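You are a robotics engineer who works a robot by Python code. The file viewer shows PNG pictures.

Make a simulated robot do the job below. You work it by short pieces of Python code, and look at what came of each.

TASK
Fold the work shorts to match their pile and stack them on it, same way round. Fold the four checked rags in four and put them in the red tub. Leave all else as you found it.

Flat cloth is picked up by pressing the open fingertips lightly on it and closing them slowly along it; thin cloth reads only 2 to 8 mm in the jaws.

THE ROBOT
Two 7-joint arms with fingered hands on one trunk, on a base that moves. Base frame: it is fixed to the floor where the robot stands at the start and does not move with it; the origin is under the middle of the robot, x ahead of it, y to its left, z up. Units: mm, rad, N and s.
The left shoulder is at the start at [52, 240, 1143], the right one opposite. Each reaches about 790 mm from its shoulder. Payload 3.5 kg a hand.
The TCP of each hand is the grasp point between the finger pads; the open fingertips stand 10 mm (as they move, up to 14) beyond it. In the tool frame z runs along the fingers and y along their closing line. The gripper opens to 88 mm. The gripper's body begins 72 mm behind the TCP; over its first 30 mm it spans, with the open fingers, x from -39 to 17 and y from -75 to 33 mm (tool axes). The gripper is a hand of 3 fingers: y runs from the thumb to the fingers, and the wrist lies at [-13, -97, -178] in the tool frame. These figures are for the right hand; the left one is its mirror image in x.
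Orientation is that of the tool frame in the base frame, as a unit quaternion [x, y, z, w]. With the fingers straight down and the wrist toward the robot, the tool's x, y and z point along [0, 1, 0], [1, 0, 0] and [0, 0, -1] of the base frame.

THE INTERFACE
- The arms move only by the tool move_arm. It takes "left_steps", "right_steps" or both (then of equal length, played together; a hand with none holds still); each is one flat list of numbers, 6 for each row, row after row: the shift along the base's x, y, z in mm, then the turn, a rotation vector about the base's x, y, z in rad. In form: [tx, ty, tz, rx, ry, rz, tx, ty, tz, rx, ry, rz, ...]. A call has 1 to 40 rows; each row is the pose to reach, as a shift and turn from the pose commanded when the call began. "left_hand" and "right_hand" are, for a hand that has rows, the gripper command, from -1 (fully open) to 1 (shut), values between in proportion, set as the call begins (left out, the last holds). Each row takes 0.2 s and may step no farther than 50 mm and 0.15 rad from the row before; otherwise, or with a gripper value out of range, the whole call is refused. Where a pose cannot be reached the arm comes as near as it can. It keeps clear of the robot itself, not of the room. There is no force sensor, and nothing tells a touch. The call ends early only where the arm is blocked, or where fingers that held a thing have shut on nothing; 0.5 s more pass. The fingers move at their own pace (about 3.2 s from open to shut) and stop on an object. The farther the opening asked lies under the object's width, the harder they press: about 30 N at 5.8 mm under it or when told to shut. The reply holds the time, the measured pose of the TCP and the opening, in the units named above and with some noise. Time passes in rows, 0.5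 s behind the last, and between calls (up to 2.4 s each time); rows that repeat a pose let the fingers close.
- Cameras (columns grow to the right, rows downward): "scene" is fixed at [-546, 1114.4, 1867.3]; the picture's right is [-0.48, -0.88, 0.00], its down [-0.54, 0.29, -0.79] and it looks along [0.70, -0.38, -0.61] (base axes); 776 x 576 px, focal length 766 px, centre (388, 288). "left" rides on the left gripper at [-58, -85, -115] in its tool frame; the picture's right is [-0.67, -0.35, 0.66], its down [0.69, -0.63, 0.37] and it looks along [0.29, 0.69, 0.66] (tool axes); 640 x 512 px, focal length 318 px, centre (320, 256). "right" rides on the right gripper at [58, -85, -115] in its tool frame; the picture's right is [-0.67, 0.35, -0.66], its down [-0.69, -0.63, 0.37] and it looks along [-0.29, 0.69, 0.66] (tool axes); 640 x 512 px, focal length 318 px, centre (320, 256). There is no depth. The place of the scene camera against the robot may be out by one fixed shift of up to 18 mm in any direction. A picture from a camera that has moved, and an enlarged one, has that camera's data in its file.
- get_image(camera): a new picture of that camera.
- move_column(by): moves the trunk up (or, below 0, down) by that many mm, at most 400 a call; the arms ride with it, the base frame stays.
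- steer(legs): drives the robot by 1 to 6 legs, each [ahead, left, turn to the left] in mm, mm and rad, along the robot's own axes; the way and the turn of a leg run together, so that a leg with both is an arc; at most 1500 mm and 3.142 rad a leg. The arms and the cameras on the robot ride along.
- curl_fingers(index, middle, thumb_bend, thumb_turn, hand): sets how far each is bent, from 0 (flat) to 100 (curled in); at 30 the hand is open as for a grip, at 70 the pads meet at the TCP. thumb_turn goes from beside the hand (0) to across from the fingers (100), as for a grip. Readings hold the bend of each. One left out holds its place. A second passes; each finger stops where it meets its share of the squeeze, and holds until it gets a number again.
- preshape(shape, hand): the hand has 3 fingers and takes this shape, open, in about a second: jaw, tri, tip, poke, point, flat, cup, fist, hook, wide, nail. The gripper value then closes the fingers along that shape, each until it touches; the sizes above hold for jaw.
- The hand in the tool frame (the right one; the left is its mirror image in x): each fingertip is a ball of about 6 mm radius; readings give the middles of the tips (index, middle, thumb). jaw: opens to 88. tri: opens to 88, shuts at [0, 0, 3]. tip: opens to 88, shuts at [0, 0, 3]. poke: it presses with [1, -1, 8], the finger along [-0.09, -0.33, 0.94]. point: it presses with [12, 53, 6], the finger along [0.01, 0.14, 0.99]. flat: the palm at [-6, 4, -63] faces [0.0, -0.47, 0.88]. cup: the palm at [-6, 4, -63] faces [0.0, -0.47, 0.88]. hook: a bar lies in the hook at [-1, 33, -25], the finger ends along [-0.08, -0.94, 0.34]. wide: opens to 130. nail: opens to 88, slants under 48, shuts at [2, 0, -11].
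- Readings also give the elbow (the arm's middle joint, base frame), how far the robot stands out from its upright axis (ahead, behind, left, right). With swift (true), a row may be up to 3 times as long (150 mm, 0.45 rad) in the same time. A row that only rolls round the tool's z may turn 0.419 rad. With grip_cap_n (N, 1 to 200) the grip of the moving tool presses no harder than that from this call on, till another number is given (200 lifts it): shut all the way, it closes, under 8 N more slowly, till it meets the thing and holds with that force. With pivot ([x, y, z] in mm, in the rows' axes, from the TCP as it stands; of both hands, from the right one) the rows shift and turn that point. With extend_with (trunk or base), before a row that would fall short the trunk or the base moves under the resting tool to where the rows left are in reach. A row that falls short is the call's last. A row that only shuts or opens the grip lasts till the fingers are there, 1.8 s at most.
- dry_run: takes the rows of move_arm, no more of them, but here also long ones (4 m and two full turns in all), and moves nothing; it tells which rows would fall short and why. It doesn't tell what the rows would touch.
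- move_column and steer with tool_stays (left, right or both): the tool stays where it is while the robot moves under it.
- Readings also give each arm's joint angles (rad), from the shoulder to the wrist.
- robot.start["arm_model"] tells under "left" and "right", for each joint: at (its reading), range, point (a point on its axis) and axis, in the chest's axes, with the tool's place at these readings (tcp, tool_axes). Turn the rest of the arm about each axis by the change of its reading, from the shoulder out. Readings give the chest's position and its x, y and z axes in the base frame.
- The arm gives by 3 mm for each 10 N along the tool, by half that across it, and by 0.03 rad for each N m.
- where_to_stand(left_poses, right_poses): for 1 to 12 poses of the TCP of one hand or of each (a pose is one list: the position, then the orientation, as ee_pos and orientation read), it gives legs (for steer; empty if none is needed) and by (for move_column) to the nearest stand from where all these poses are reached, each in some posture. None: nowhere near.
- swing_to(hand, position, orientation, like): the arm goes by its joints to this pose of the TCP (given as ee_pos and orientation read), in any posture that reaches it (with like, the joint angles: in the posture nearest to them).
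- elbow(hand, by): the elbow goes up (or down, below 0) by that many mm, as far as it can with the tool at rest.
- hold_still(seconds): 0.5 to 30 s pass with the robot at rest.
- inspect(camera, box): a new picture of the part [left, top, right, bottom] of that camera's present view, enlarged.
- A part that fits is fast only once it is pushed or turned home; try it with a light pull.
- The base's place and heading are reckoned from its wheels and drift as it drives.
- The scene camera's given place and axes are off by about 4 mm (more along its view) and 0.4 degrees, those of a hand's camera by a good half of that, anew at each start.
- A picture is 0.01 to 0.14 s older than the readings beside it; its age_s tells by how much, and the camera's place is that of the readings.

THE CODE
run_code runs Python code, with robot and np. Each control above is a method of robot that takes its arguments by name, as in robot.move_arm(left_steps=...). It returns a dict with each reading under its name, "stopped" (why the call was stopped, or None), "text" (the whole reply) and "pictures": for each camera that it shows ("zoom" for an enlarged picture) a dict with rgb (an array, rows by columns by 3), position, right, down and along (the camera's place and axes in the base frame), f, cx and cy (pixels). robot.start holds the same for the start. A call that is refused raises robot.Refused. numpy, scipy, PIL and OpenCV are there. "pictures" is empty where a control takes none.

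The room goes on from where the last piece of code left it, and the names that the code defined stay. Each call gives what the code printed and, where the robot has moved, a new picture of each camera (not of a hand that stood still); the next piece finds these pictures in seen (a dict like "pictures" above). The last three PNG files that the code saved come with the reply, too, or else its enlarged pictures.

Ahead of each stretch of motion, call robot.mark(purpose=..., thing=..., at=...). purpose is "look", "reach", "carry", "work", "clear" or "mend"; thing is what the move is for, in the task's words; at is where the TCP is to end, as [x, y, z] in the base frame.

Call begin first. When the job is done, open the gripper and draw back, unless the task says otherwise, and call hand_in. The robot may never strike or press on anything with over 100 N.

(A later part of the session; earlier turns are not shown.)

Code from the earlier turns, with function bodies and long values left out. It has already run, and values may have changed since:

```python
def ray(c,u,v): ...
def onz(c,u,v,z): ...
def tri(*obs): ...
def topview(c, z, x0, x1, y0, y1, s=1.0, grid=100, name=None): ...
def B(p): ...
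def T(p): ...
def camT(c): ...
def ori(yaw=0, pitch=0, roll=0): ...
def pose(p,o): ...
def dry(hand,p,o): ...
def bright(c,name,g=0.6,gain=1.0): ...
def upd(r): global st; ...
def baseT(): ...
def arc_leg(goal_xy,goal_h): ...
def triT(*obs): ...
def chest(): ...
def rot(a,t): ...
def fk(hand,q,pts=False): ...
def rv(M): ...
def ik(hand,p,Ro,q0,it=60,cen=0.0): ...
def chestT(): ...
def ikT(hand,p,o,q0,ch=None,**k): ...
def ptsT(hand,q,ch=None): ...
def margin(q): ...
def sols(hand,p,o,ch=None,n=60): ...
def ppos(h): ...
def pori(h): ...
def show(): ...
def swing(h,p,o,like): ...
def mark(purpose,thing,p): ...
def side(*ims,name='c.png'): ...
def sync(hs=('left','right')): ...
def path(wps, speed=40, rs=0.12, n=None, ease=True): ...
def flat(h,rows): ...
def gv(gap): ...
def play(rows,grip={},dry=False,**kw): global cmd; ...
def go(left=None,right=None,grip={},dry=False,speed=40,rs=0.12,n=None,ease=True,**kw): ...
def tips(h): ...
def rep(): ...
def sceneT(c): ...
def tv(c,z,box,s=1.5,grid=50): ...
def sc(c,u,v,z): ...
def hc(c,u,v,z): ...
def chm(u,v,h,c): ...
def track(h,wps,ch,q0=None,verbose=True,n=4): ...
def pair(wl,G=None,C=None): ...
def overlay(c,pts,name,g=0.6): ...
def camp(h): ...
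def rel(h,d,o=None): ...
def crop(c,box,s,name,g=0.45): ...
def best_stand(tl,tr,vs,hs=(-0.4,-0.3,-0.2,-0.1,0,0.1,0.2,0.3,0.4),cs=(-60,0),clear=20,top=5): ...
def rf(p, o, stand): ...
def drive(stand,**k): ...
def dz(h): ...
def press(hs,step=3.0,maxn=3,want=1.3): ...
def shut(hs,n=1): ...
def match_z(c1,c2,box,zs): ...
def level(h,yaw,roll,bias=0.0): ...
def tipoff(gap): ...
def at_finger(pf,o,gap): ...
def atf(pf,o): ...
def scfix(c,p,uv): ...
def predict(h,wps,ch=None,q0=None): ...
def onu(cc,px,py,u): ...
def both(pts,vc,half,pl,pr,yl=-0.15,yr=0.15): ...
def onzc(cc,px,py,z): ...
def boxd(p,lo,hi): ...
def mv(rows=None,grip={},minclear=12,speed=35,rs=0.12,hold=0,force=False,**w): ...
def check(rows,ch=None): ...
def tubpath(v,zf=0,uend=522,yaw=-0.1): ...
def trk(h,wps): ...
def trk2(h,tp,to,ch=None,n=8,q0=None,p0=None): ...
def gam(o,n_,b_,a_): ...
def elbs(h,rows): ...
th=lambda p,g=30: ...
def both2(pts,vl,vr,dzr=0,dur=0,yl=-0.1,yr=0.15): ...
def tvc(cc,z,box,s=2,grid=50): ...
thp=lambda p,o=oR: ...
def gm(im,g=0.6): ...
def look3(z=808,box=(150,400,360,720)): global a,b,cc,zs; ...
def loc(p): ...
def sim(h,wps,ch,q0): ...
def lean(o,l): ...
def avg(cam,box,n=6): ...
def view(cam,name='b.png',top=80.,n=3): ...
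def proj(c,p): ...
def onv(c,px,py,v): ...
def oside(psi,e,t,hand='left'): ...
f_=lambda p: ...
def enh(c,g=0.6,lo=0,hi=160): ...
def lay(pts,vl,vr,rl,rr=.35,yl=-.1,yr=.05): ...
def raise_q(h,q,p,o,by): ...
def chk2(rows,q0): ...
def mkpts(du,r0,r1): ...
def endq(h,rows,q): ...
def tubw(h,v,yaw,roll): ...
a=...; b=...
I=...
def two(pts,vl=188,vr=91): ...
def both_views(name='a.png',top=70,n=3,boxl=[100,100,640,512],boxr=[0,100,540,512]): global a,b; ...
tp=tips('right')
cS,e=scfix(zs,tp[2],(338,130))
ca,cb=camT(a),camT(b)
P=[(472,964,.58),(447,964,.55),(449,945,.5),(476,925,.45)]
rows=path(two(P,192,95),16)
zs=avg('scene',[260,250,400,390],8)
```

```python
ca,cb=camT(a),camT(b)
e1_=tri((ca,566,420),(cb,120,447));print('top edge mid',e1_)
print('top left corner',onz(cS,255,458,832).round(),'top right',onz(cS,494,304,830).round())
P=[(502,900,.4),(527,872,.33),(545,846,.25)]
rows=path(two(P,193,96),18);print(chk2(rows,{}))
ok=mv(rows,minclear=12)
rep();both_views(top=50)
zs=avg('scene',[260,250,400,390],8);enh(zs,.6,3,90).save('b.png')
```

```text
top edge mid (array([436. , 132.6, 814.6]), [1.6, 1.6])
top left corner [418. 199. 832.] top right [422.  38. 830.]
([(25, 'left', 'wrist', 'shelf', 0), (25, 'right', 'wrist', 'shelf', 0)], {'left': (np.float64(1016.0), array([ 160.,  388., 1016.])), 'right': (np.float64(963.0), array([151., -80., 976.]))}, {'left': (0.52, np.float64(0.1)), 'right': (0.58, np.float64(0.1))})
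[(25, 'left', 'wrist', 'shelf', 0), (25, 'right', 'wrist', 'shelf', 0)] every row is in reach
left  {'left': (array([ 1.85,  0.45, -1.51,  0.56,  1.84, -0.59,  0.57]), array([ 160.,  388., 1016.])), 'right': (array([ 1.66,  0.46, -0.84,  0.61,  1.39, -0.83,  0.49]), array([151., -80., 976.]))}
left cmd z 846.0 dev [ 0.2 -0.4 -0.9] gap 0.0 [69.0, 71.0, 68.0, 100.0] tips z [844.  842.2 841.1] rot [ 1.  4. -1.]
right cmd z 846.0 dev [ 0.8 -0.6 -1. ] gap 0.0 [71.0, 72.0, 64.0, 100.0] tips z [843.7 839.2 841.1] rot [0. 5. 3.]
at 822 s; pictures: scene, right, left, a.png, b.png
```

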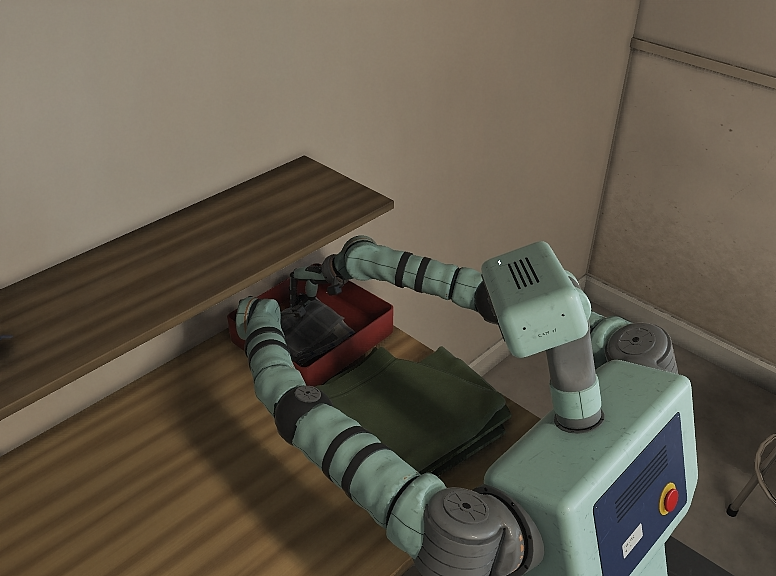

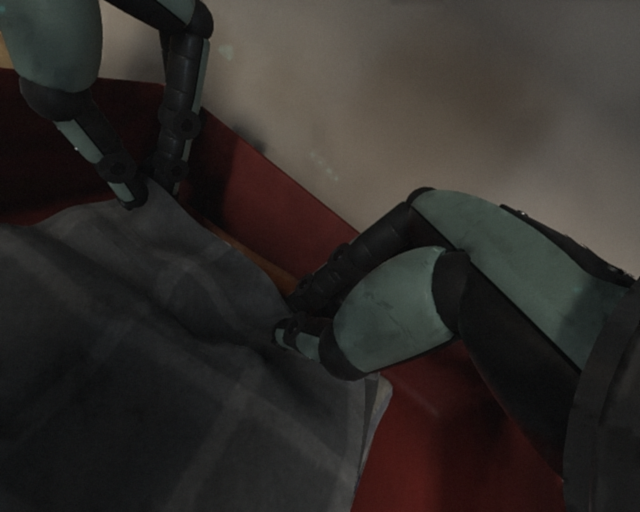

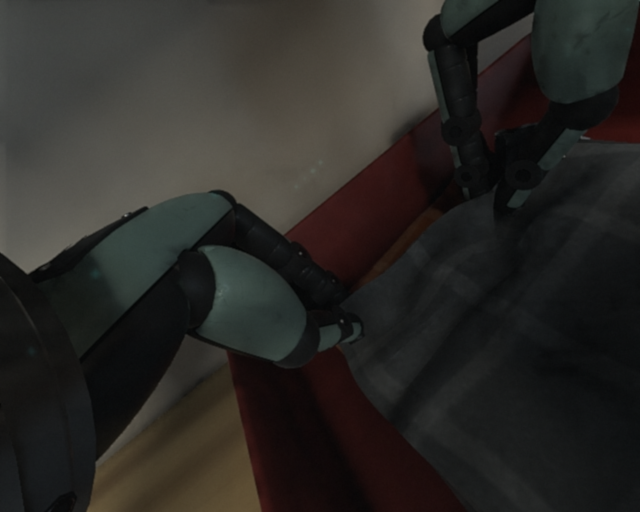

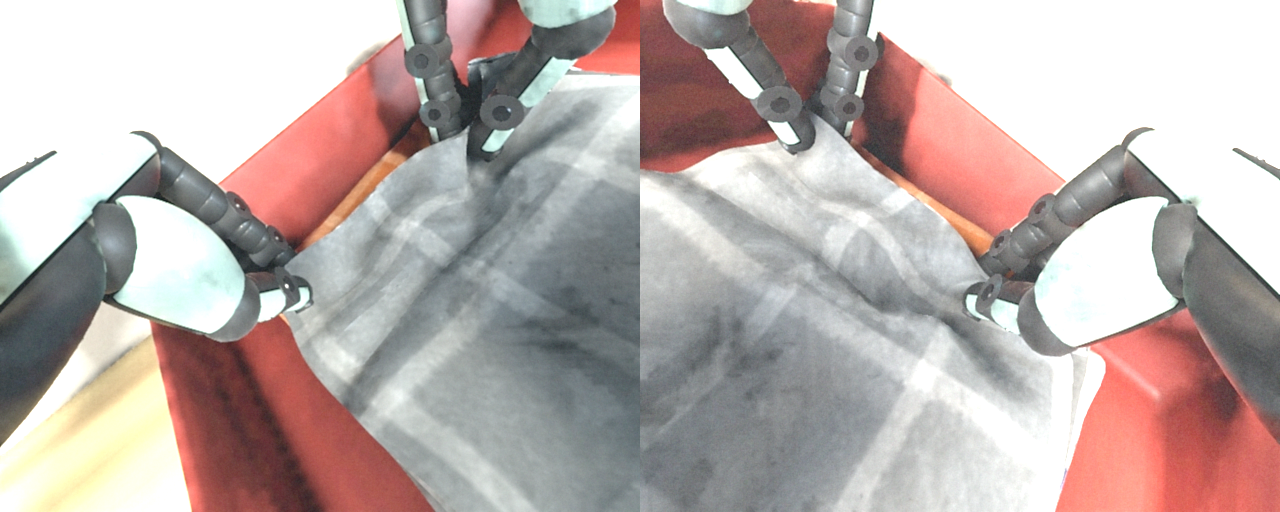

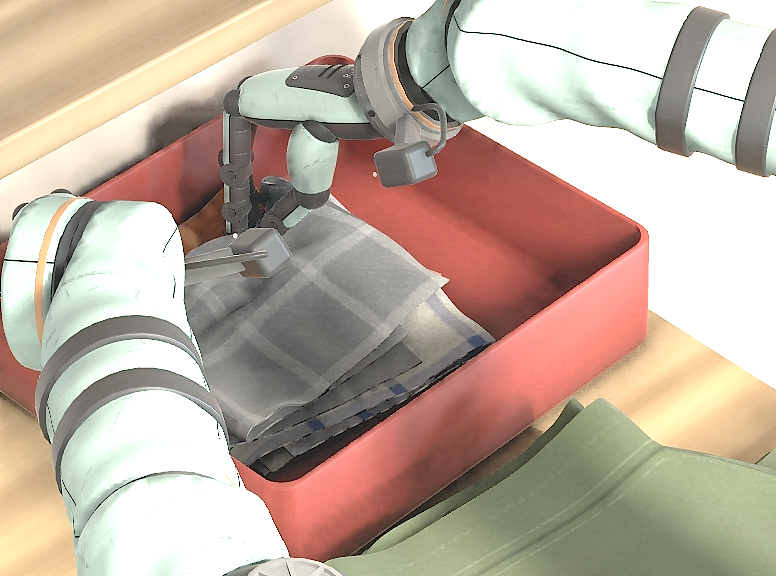

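```python
mark('clear','grey checked rag',(300,80,1010))
ok=mv(**two([(543,841,.25)],193,96),speed=10)
rows=path(dict(left=[((543,194,862),ori(-.18,.27,-.28)),((520,200,892),ori(-.18,.36,-.28)),((440,215,925),ori(-.15,.42,-.25)),((330,240,975),ori(-.1,.35,-.2))],
               right=[((543,95,862),ori(.18,.27,.28)),((520,90,892),ori(.18,.36,.28)),((440,75,925),ori(.15,.42,.25)),((330,40,975),ori(.1,.35,.2))]),30)
ok=mv(rows,grip={'left':gv(34),'right':gv(34)},hold=6,minclear=12)
rep();both_views(top=70,boxl=[200,60,640,512],boxr=[0,60,440,512])
zs=avg('scene',[225,255,400,390],8);enh(zs,.6,3,90).save('b.png')
```

```text
[(23, 'left', 'palm', 'tub', 0), (54, 'right', 'knuckle', 'wall', 0)] every row is in reach
left  {'left': (array([ 1.84,  0.47, -1.51,  0.61,  1.79, -0.58,  0.62]), array([ 161.,  395., 1014.])), 'right': (array([ 1.64,  0.47, -0.83,  0.65,  1.36, -0.83,  0.52]), array([150., -85., 970.]))}
[(23, 'left', 'wrist', 'shelf', 9), (23, 'right', 'wrist', 'shelf', 9)] every row is in reach
left  {'left': (array([ 2.28,  1.18, -1.73,  2.07,  1.19, -1.1 ,  2.  ]), array([  76.,  561., 1164.])), 'right': (array([ 1.51,  1.16, -0.77,  2.08,  1.31, -1.49,  1.63]), array([  73., -272., 1017.]))}
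left cmd z 975.0 dev [ 0.6 -0.3 -0.8] gap 35.4 [55.0, 55.0, 54.0, 100.0] tips z [980.  978.6 963.8] rot [0. 4. 2.]
right cmd z 975.0 dev [ 0.7 -0.7 -0.6] gap 35.4 [54.0, 54.0, 54.0, 100.0] tips z [980.9 977.5 964.4] rot [4. 3. 6.]
at 829 s; pictures: scene, right, left, a.png, b.png
```

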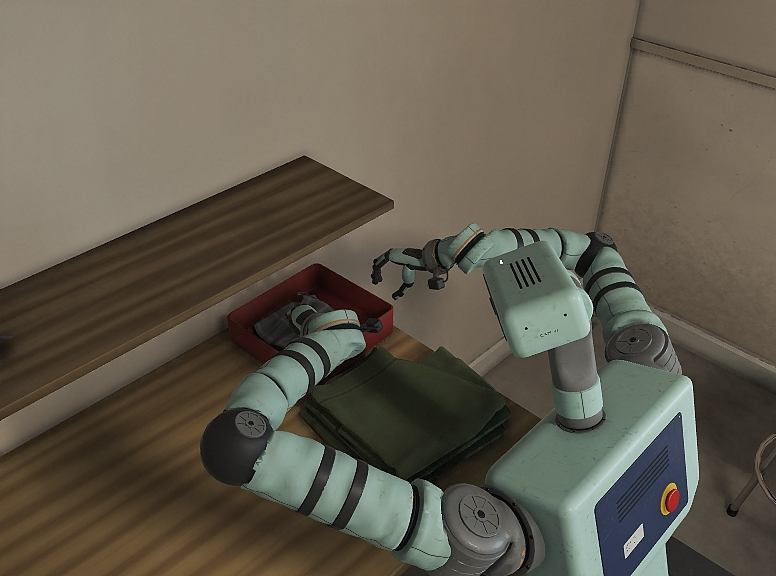

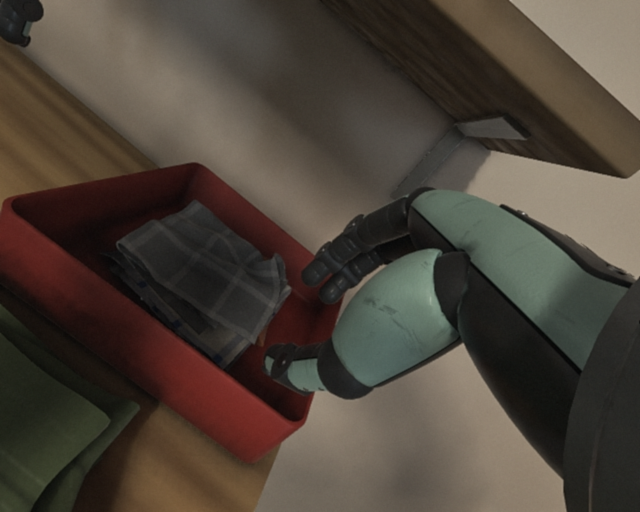

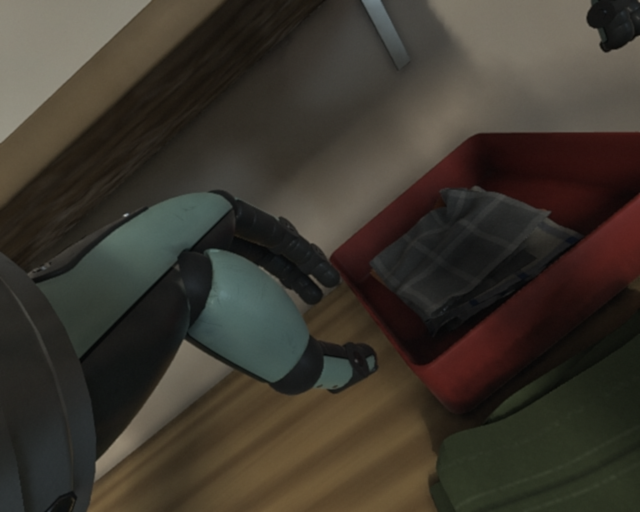

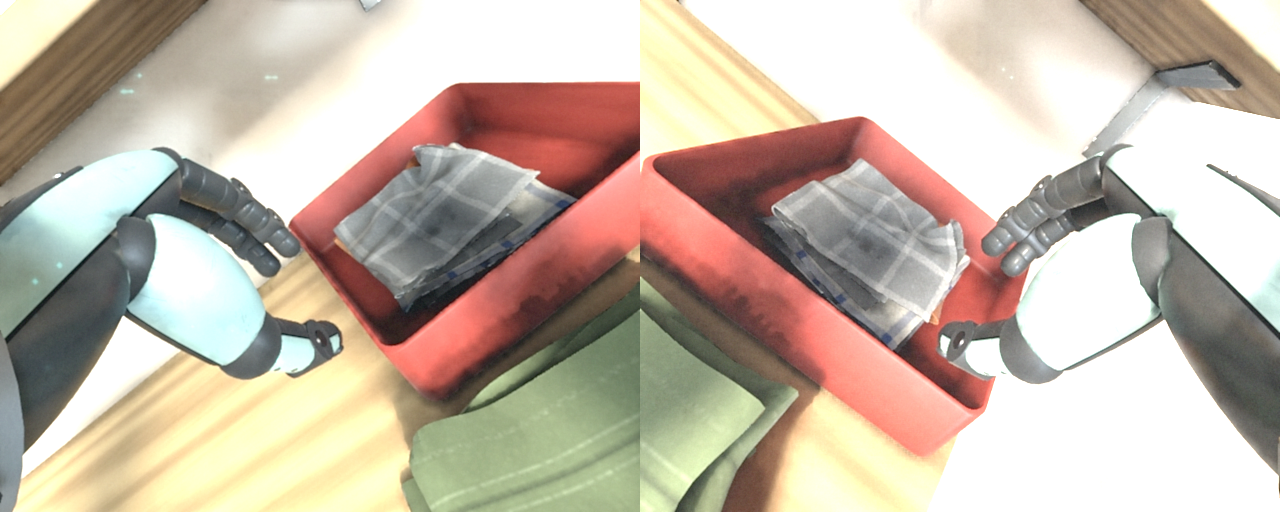

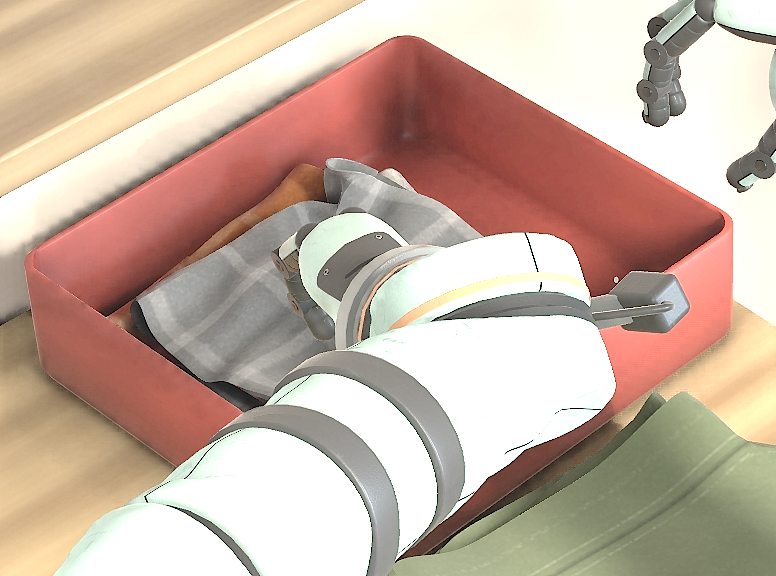

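```python
a=avg('left',[350,160,600,350],10);b=avg('right',[90,180,320,380],10)
enh(a,.7,3,70).save('a.png');enh(b,.7,3,70).save('b.png')
ca,cb=camT(a),camT(b)
def topv(c,z,box,s=2.5,top=70):
    c=dict(c);c['rgb']=(255*np.clip((c['rgb']-3)/(top-3),0,1)**.7).astype('u1');return tvc(c,z,box,s)
side(topv(ca,830,(380,0,620,240)),topv(cb,830,(380,0,620,240)),name='c.png')
```

```text
Traceback (most recent call last):
  File "code398", line 6, in <module>
    side(topv(ca,830,(380,0,620,240)),topv(cb,830,(380,0,620,240)),name='c.png')
         ~~~~^^^^^^^^^^^^^^^^^^^^^^^^
  File "code398", line 5, in topv
    c=dict(c);c['rgb']=(255*np.clip((c['rgb']-3)/(top-3),0,1)**.7).astype('u1');return tvc(c,z,box,s)
                                                                                       ~~~^^^^^^^^^^^
  File "code158", line 2, in tvc
    def tvc(cc,z,box,s=2,grid=50):return topview(cc,z,*box,s,grid=grid)
                                         ~~~~~~~^^^^^^^^^^^^^^^^^^^^^^^
  File "code4", line 14, in topview
    im=cv2.remap(np.ascontiguousarray(c['rgb']),np.nan_to_num(U,nan=-9).astype('f4'),np.nan_to_num(V,nan=-9).astype('f4'),cv2.INTER_LINEAR)
cv2.error: OpenCV(4.12.0) /io/opencv/modules/imgproc/src/imgwarp.cpp:1703: error: (-215:Assertion failed) !_map1.empty() in function 'remap'
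at 829 s; pictures: a.png, b.png
```

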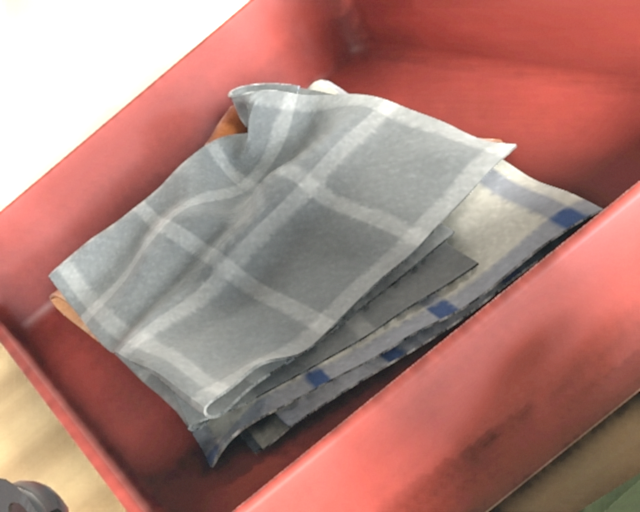

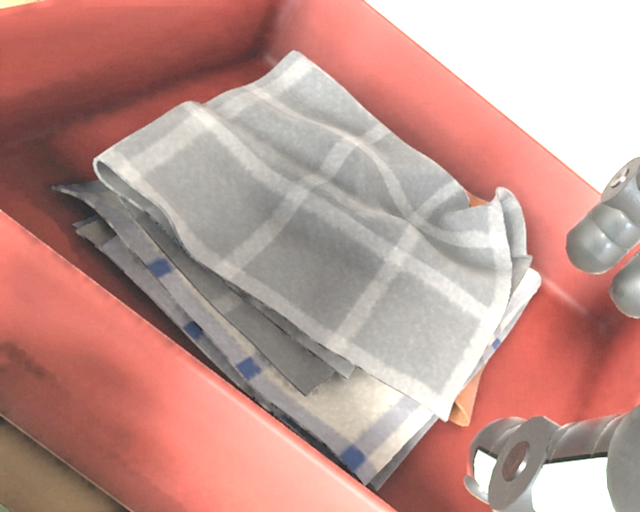

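```python
pts_=dict(OT=((516,145),(447,419)),IT=((452,230),(349,377)),IB=((478,264),(306,393)),foldnearleft=((206,412),(96,162)),closed=((52,274),(296,52)),foldright=((230,93),(502,188)),kinkbottom=((247,133),(470,207)),hump=((122,352),(190,103)),cross1=((310,185),(395,262)),cross2=((222,267),(283,205)),whiteNR=((603,210),(366,483)),whiteNL=((213,465),(52,187)))
for k,(p1,p2) in pts_.items():print(k,tri((ca,*p1),(cb,*p2)))
def topv(c,z,box,s=2.5,top=70):
    c=dict(c);c['rgb']=(255*np.clip((c['rgb']-3)/(top-3),0,1)**.7).astype('u1');return tvc(c,z,box,s)
side(topv(ca,830,(380,620,0,240)),topv(cb,830,(380,620,0,240)),name='c.png')
```

```text
OT (array([443.8,  38.9, 829.9]), [0.1, 0.1])
IT (array([436.2,  78.1, 823.6]), [0.5, 0.5])
IB (array([418.8,  85.5, 821.9]), [0.1, 0.1])
foldnearleft (array([423.3, 192.2, 841.8]), [0.4, 0.4])
closed (array([538.5, 198.3, 856.1]), [0.3, 0.3])
foldright (array([537.5,  83.4, 870.9]), [0.0, 0.0])
kinkbottom (array([529.5,  89.2, 855.2]), [1.4, 1.4])
hump (array([475. , 199.2, 845. ]), [0.3, 0.3])
cross1 (array([481.9,  95.7, 844. ]), [1.1, 1.1])
cross2 (array([474.9, 145.1, 840.7]), [4.6, 4.6])
whiteNR (array([404.8,  48.6, 821.5]), [0.0, 0.0])
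whiteNL (array([421.9, 201.9, 820.8]), [0.4, 0.4])
at 829 s; pictures: c.png
```

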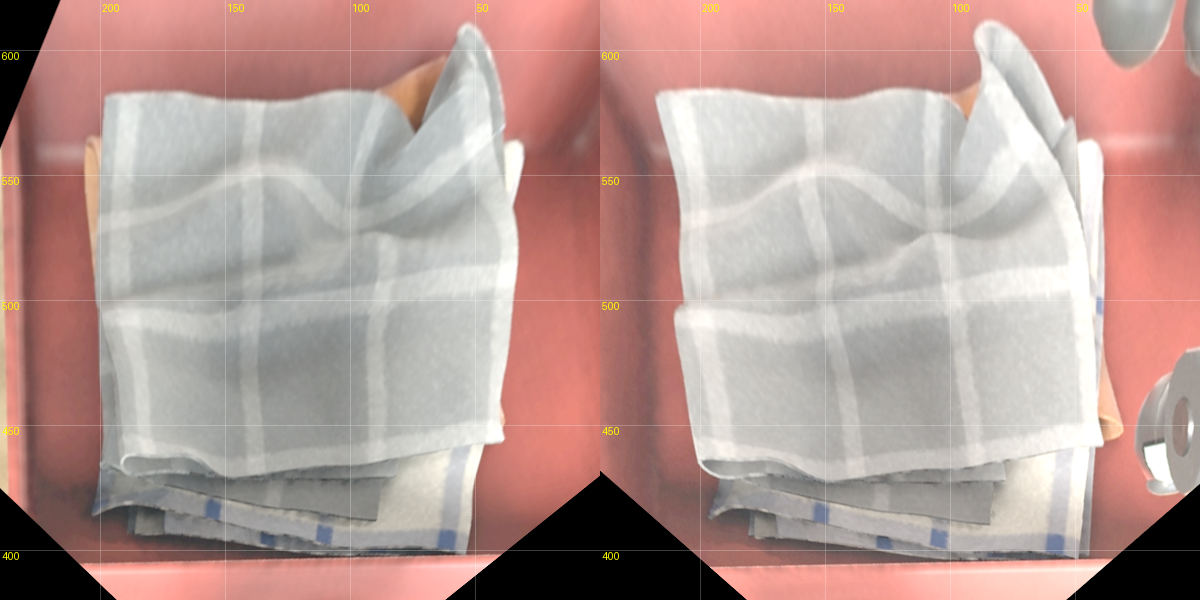

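```python
mark('mend','grey checked rag',(548,52,838))
oL=lambda p:ori(-.18,p,-.28);oR=lambda p:ori(.18,p,.28)
W=dict(left=[((420,205,925),oL(.4)),((478,186,878),oL(.33)),((497,183,847),oL(.28)),((525,183,843),oL(.28)),((546,184,840),oL(.28))],
       right=[((420,80,925),oR(.4)),((478,97,878),oR(.33)),((497,98,847),oR(.28)),((525,79,843),oR(.28)),((548,53,838),oR(.28))])
r1=path({h:W[h][:3] for h in W},34)
ok=mv(r1,grip={'left':gv(8),'right':gv(8)})
if ok:
    ok=mv(left=W['left'][3:],right=W['right'][3:],speed=13)
rep();both_views(top=50)
```

```text
[(53, 'left', 'knuckle', 'wall', 6), (19, 'right', 'palm', 'tub', 6)] every row is in reach
left  {'left': (array([ 1.85,  0.44, -1.56,  0.58,  1.81, -0.52,  0.62]), array([ 160.,  386., 1014.])), 'right': (array([ 1.59,  0.55, -0.81,  0.68,  1.43, -0.8 ,  0.41]), array([ 146., -112.,  964.]))}
left cmd z 840.0 dev [ 0.9 -0.  -0.8] gap 8.4 [67.0, 67.0, 66.0, 100.0] tips z [841.2 836.6 834.8] rot [-2. -0.  1.]
right cmd z 838.0 dev [ 1.5 -1.2 -0.6] gap 7.2 [67.0, 67.0, 67.0, 100.0] tips z [839.3 834.8 831.9] rot [ 1.  2. -2.]
at 834 s; pictures: scene, right, left, a.png
```

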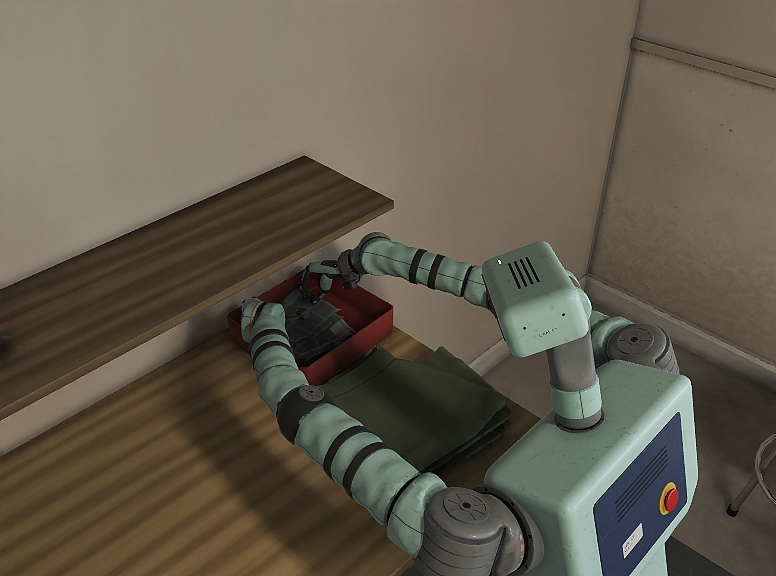

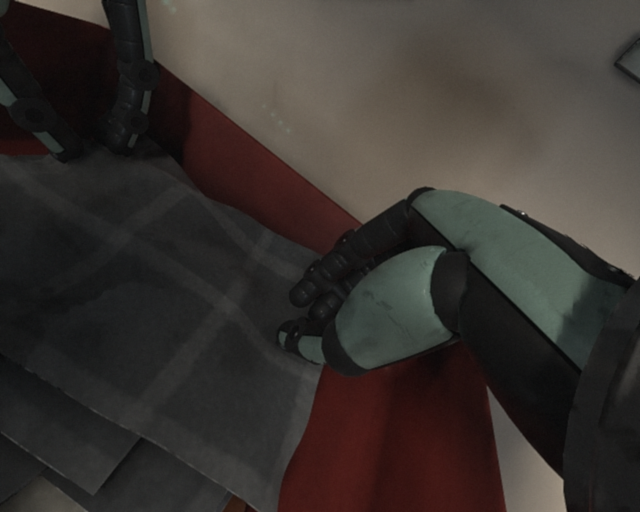

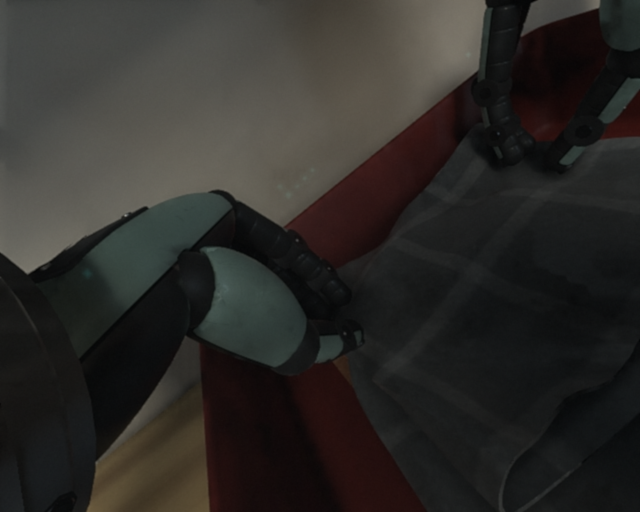

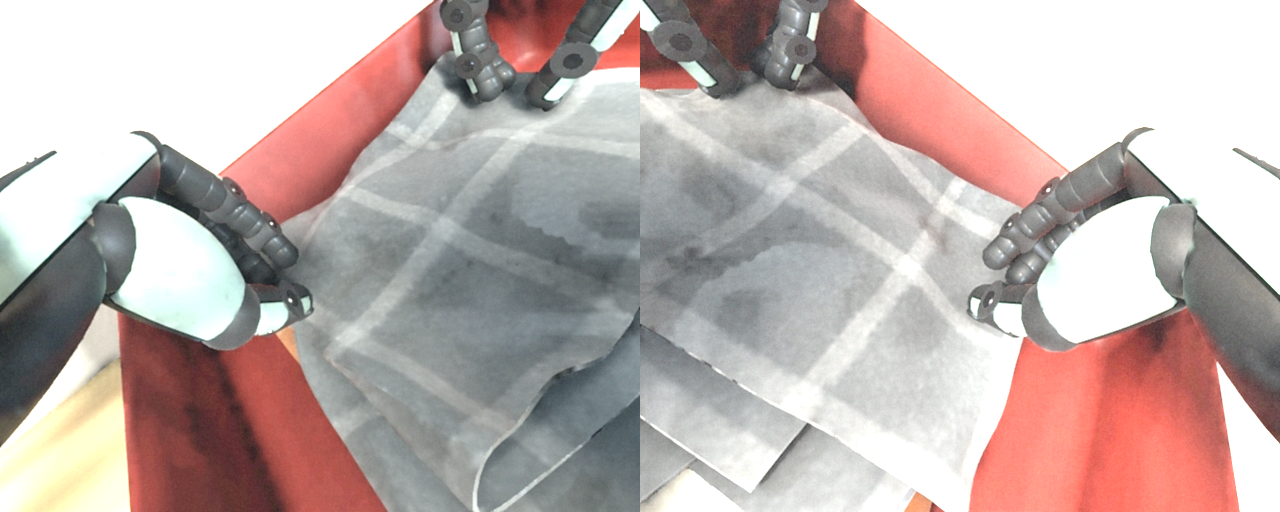

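```python
a=avg('left',[200,100,640,512],8);b=avg('right',[0,100,440,512],8);ca,cb=camT(a),camT(b)
enh(a,.7,3,55).save('a.png');enh(b,.7,3,55).save('b.png')
zs=avg('scene',[260,250,400,390],8);enh(zs,.6,3,90).save('c.png')
```

```text
at 834 s; pictures: a.png, b.png, c.png
```

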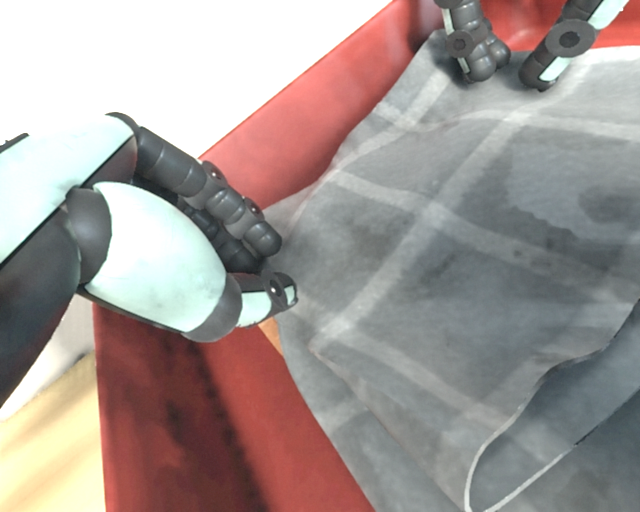

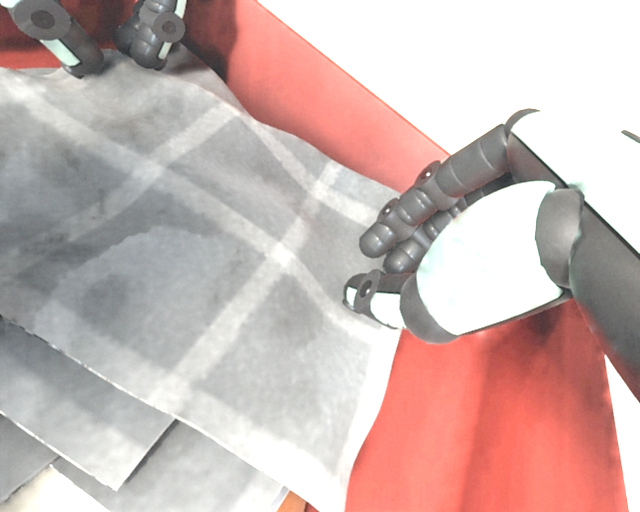

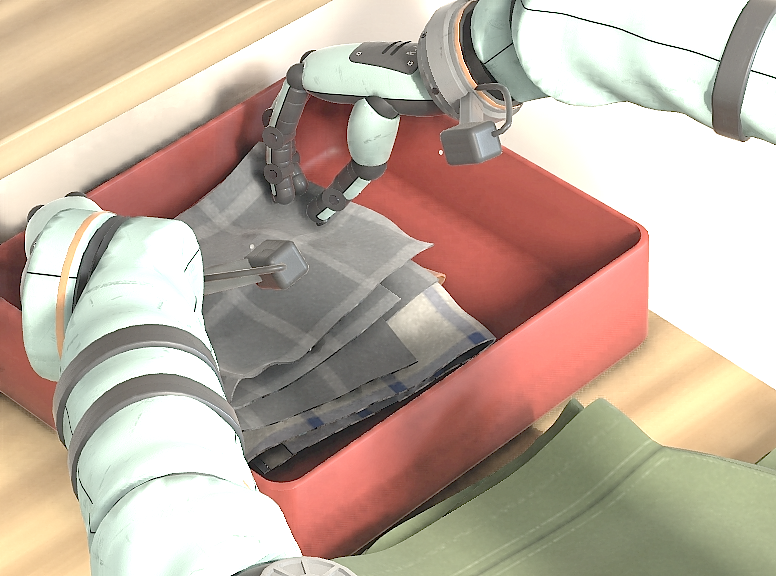

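```python
for k,(p1,p2) in dict(x22=((435,208),(150,168)),x23=((518,117),(282,255)),x12=((335,175),(233,108)),x13=((407,122),(322,182)),foldend3=((378,107),(333,160))).items():print(k,tri((ca,*p1),(cb,*p2)))
tp=tips('right');cS,e=scfix(zs,tp[2],(320,212));print(e.round(1))
for nm,(x,y,z) in dict(OT=(433,244,836),IT=(401,298,832),OB=(438,277,824),IB=(416,360,822),whiteNR=(495,340,821),foldR=(258,143,845),foldnearleft=(228,398,838)).items():print(nm,onz(cS,x,y,z).round())
print('IT',tri((cS,401,298),(cb,117,490)),'foldR',tri((cS,258,143),(ca,437,30)),'nearleft',tri((cS,228,398),(ca,470,510)))
```

```text
x22 (array([512.5, 128. , 840.5]), [0.6, 0.6])
x23 (array([522. ,  80.5, 838.1]), [0.3, 0.3])
x12 (array([553.6, 137.2, 847.1]), [0.9, 0.9])
x13 (array([563.6,  94.1, 838.5]), [1.9, 1.9])
foldend3 (array([573.5,  97.5, 845.9]), [0.4, 0.4])
[ -6.2 -12.8   3.7]
OT [474.  30. 836.]
IT [456.  68. 832.]
OB [463.  37. 824.]
IB [424.  87. 822.]
whiteNR [408.  48. 821.]
foldR [595.  46. 845.]
foldnearleft [454. 183. 838.]
IT (array([457.3,  66.6, 830.6]), [0.5, 0.5]) foldR (array([585.4,  50.6, 852.1]), [2.6, 2.6]) nearleft (array([457.2, 180. , 834. ]), [0.2, 0.2])
at 834 s; pictures: none, as the robot has not moved
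```

```python
ok=mv(left=[((520,190,840),oL(.28))],right=[((521,58,838),oR(.28))],speed=9)
if ok:
    mark('clear','grey checked rag',(330,40,975))
    ok=mv(left=[((520,190,866),oL(.3)),((500,198,895),oL(.36)),((430,215,928),ori(-.15,.42,-.25)),((330,250,975),ori(-.1,.35,-.2))],
      right=[((521,58,866),oR(.3)),((500,58,895),oR(.36)),((430,55,928),ori(.15,.42,.25)),((330,40,975),ori(.1,.35,.2))],speed=30)
rep()
a=avg('left',[350,160,600,350],10);b=avg('right',[90,180,320,380],10)
enh(a,.7,3,70).save('a.png');enh(b,.7,3,70).save('b.png');ca,cb=camT(a),camT(b)
side(topv(ca,830,(380,620,0,240)),topv(cb,830,(380,620,0,240)),name='c.png')
```

```text
[(21, 'left', 'palm', 'tub', 4), (19, 'right', 'palm', 'tub', 4)] every row is in reach
left  {'left': (array([ 1.91,  0.6 , -1.72,  0.91,  1.54, -0.45,  1.03]), array([ 159.,  427., 1041.])), 'right': (array([ 1.51,  0.65, -0.83,  0.97,  1.3 , -0.84,  0.67]), array([ 135., -148.,  951.]))}
[(26, 'left', 'wrist', 'shelf', 2), (27, 'right', 'wrist', 'shelf', 2)] every row is in reach
left  {'left': (array([ 2.35,  1.2 , -1.82,  2.08,  1.17, -1.03,  2.  ]), array([  67.,  564., 1175.])), 'right': (array([ 1.52,  1.17, -0.78,  2.08,  1.31, -1.48,  1.63]), array([  73., -273., 1019.]))}
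left cmd z 975.0 dev [ 1.2 -0.4 -1.2] gap 8.4 [67.0, 67.0, 66.0, 100.0] tips z [976.1 972.7 968.7] rot [ 1. -1. -3.]
right cmd z 975.0 dev [ 1.8 -0.6 -1.3] gap 7.2 [67.0, 67.0, 67.0, 100.0] tips z [975.8 972.5 967.4] rot [-1.  1. -0.]
at 840 s; pictures: scene, right, left, a.png, b.png, c.png
```

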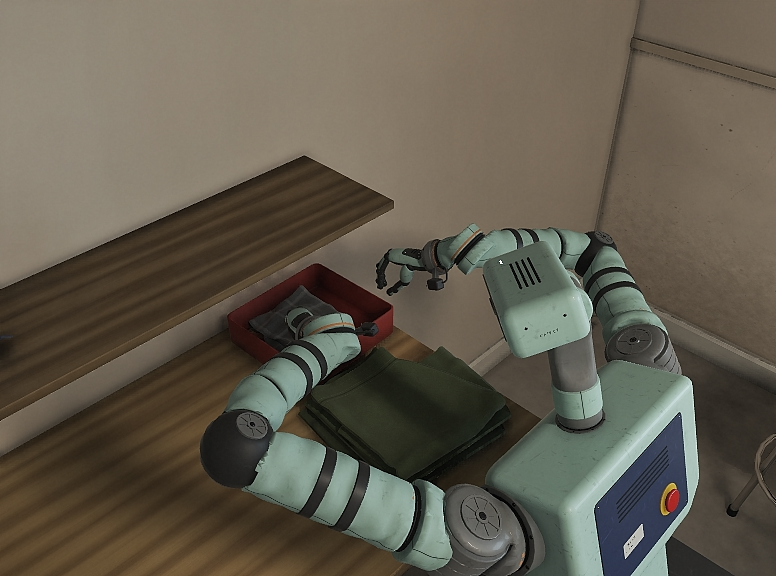

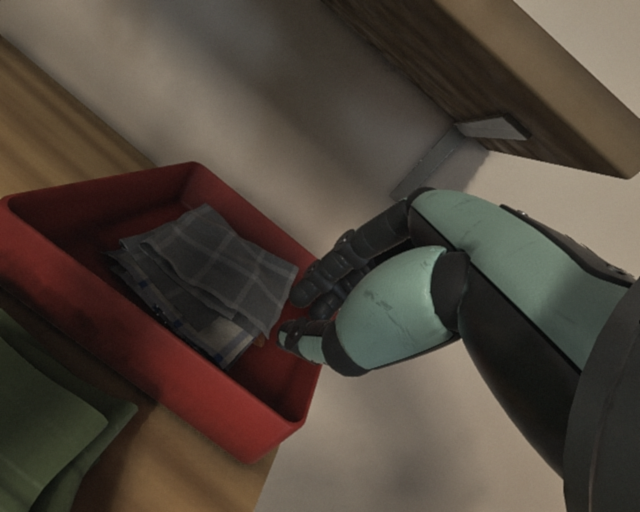

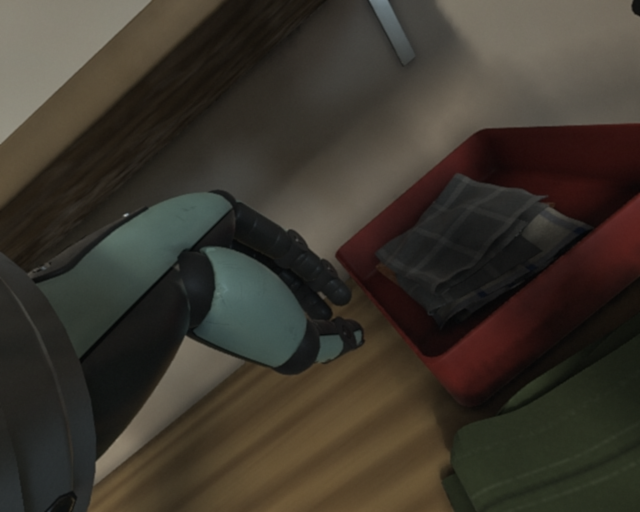

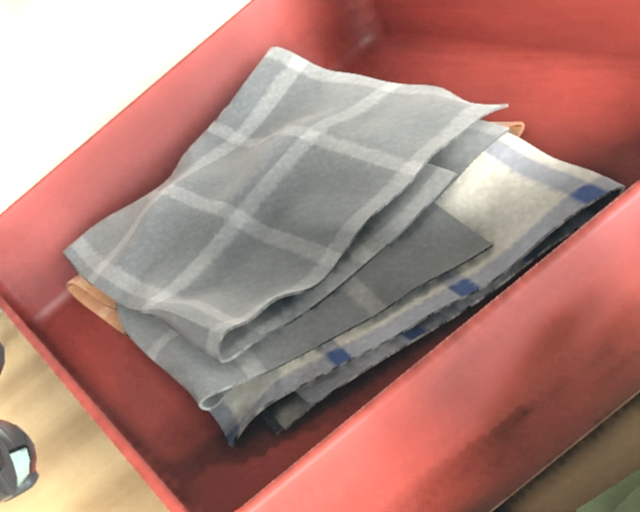

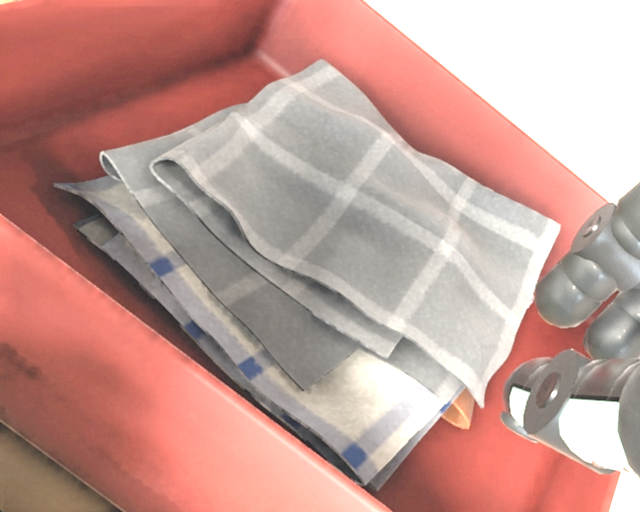

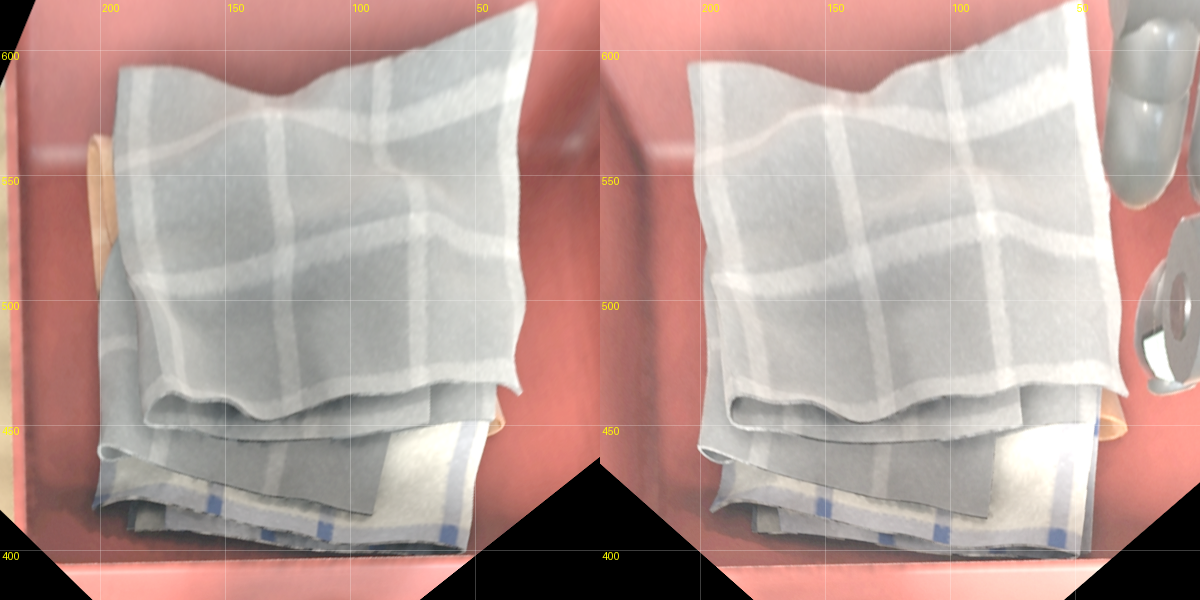

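```python
pts_=dict(OT=((508,105),(482,406)),IT=((456,175),(386,358)),IB=((493,246),(304,391)),OB=((510,128),(440,405)),topnearleft=((221,358),(152,166)),botnearleft=((201,407),(102,154)),closed=((65,252),(322,59)),foldright=((276,47),(560,225)),x12=((168,188),(386,138)),x22=((236,217),(347,191)),x23=((305,137),(445,248)),x21=((148,305),(243,120)),edge2=((325,265),(287,267)),edge3=((410,168),(397,322)))
for k,(p1,p2) in pts_.items():print(k,tri((ca,*p1),(cb,*p2)))
```

```text
OT (array([466.6,  28.8, 826.3]), [0.0, 0.0])
IT (array([447.6,  71.3, 832.5]), [0.3, 0.3])
IB (array([422.2,  85.9, 819.9]), [0.3, 0.3])
OB (array([449.6,  43.5, 830.5]), [1.3, 1.3])
topnearleft (array([444.1, 183.1, 837.9]), [0.5, 0.5])
botnearleft (array([441.5, 200.6, 828.6]), [0.2, 0.2])
closed (array([564.5, 194. , 846.7]), [0.8, 0.8])
foldright (array([568.3,  49.5, 857.9]), [0.9, 0.9])
x12 (array([538.7, 139.7, 852.1]), [0.1, 0.1])
x22 (array([501. , 132. , 842.2]), [0.2, 0.2])
x23 (array([512.1,  84.1, 843.7]), [0.2, 0.2])
x21 (array([499. , 185.6, 837.6]), [0.3, 0.3])
edge2 (array([460.5, 125.2, 825.9]), [0.8, 0.8])
edge3 (array([462. ,  77.4, 836.7]), [0.0, 0.0])
at 840 s; pictures: none, as the robot has not moved
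```

```python
mark('mend','grey checked rag',(450,66,833))
oL=lambda p:ori(-.18,p,-.24);oR=lambda p:ori(.18,p,.2)
ok=mv(left=[((420,190,925),oL(.33)),((462,172,875),oL(.2)),((465,170,836),oL(.14))],right=[((430,55,925),oR(.33)),((480,58,875),oR(.2)),((483,58,833),oR(.14))],speed=28)
rep()
if ok:
    ok=mv(left=[((441,175,834),oL(.14))],right=[((453,67,831),oR(.14))],speed=9)
    rep();both_views(top=55)
    zs=avg('scene',[260,250,400,390],8);enh(zs,.6,3,90).save('c.png')
```

```text
[(24, 'left', 'wrist', 'shelf', 6), (15, 'right', 'wrist', 'shelf', 6)] every row is in reach
left  {'left': (array([ 2.  ,  0.64, -1.79,  1.14,  1.53, -0.64,  1.28]), array([ 155.,  432., 1071.])), 'right': (array([ 1.52,  0.71, -0.9 ,  1.13,  1.32, -1.08,  0.89]), array([ 132., -162.,  961.]))}
left cmd z 836.0 dev [ 1.6 -0.  -1.2] gap 8.4 [67.0, 67.0, 66.0, 100.0] tips z [835.1 831.1 831.8] rot [ 6.  3. -3.]
right cmd z 833.0 dev [ 1.2 -0.8 -1.6] gap 7.5 [67.0, 67.0, 67.0, 100.0] tips z [831.7 827.9 827.3] rot [-2.  2.  2.]
left cmd z 834.0 dev [ 1.7 -0.3 -1.4] gap 8.7 [67.0, 67.0, 66.0, 100.0] tips z [832.9 828.9 829.6] rot [ 4.  2. -3.]
right cmd z 831.0 dev [ 1.5 -0.4 -1.6] gap 7.5 [67.0, 67.0, 67.0, 100.0] tips z [829.7 825.9 825.3] rot [-2.  2.  2.]
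at 844 s; pictures: scene, right, left, a.png, c.png
```

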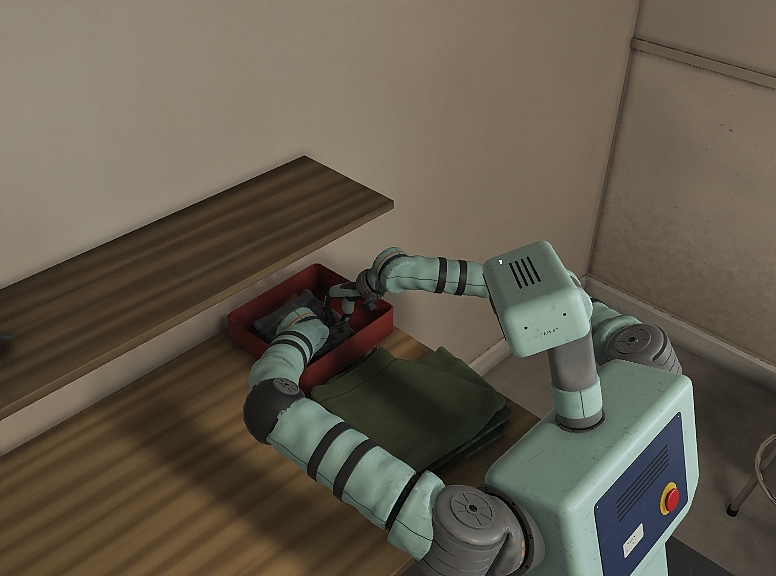

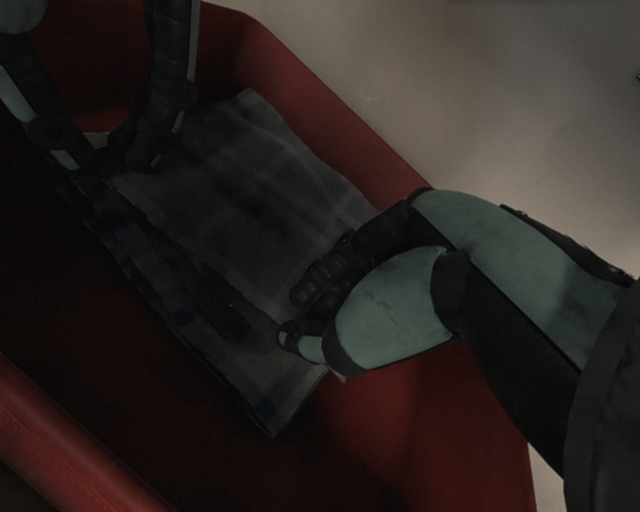

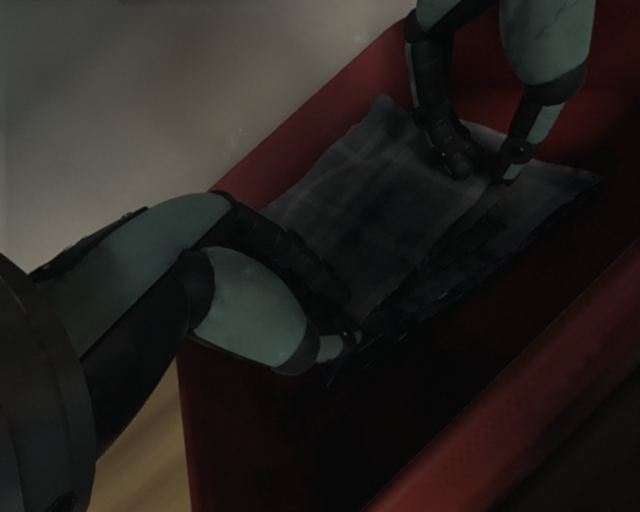

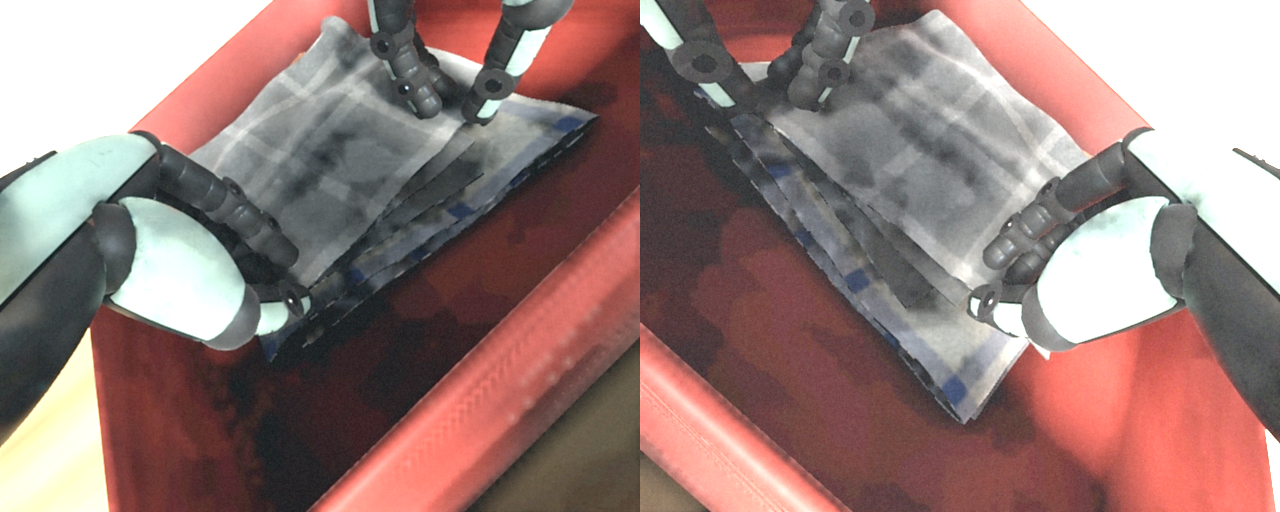

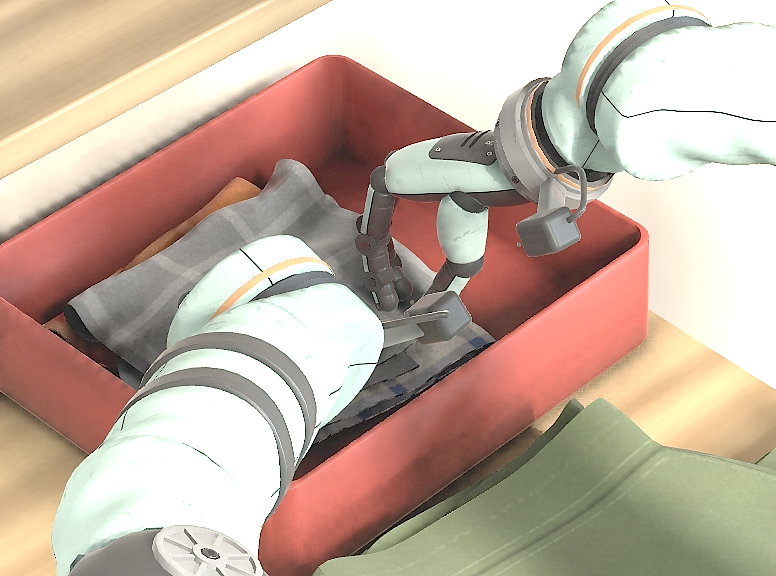

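```python
mark('clear','grey checked rag',(330,40,975))
ok=mv(left=[((441,175,868),oL(.18)),((415,195,915),oL(.3)),((330,250,975),ori(-.1,.35,-.2))],
      right=[((453,67,868),oR(.2)),((420,58,915),oR(.32)),((330,40,975),ori(.1,.35,.2))],speed=30)
rep()
a=avg('left',[350,160,600,350],10);b=avg('right',[90,180,320,380],10)
enh(a,.7,3,70).save('a.png');enh(b,.7,3,70).save('b.png');ca,cb=camT(a),camT(b)
side(topv(ca,830,(380,620,0,240)),topv(cb,830,(380,620,0,240)),name='c.png')
```

```text
left cmd z 975.0 dev [ 1.1 -0.2 -1.3] gap 8.7 [67.0, 67.0, 66.0, 100.0] tips z [975.9 972.5 968.6] rot [2. 5. 1.]
right cmd z 975.0 dev [ 0.9 -0.9 -1.5] gap 7.5 [67.0, 67.0, 67.0, 100.0] tips z [975.6 972.3 967.2] rot [-1.  1.  2.]
at 846 s; pictures: scene, right, left, a.png, b.png, c.png
```

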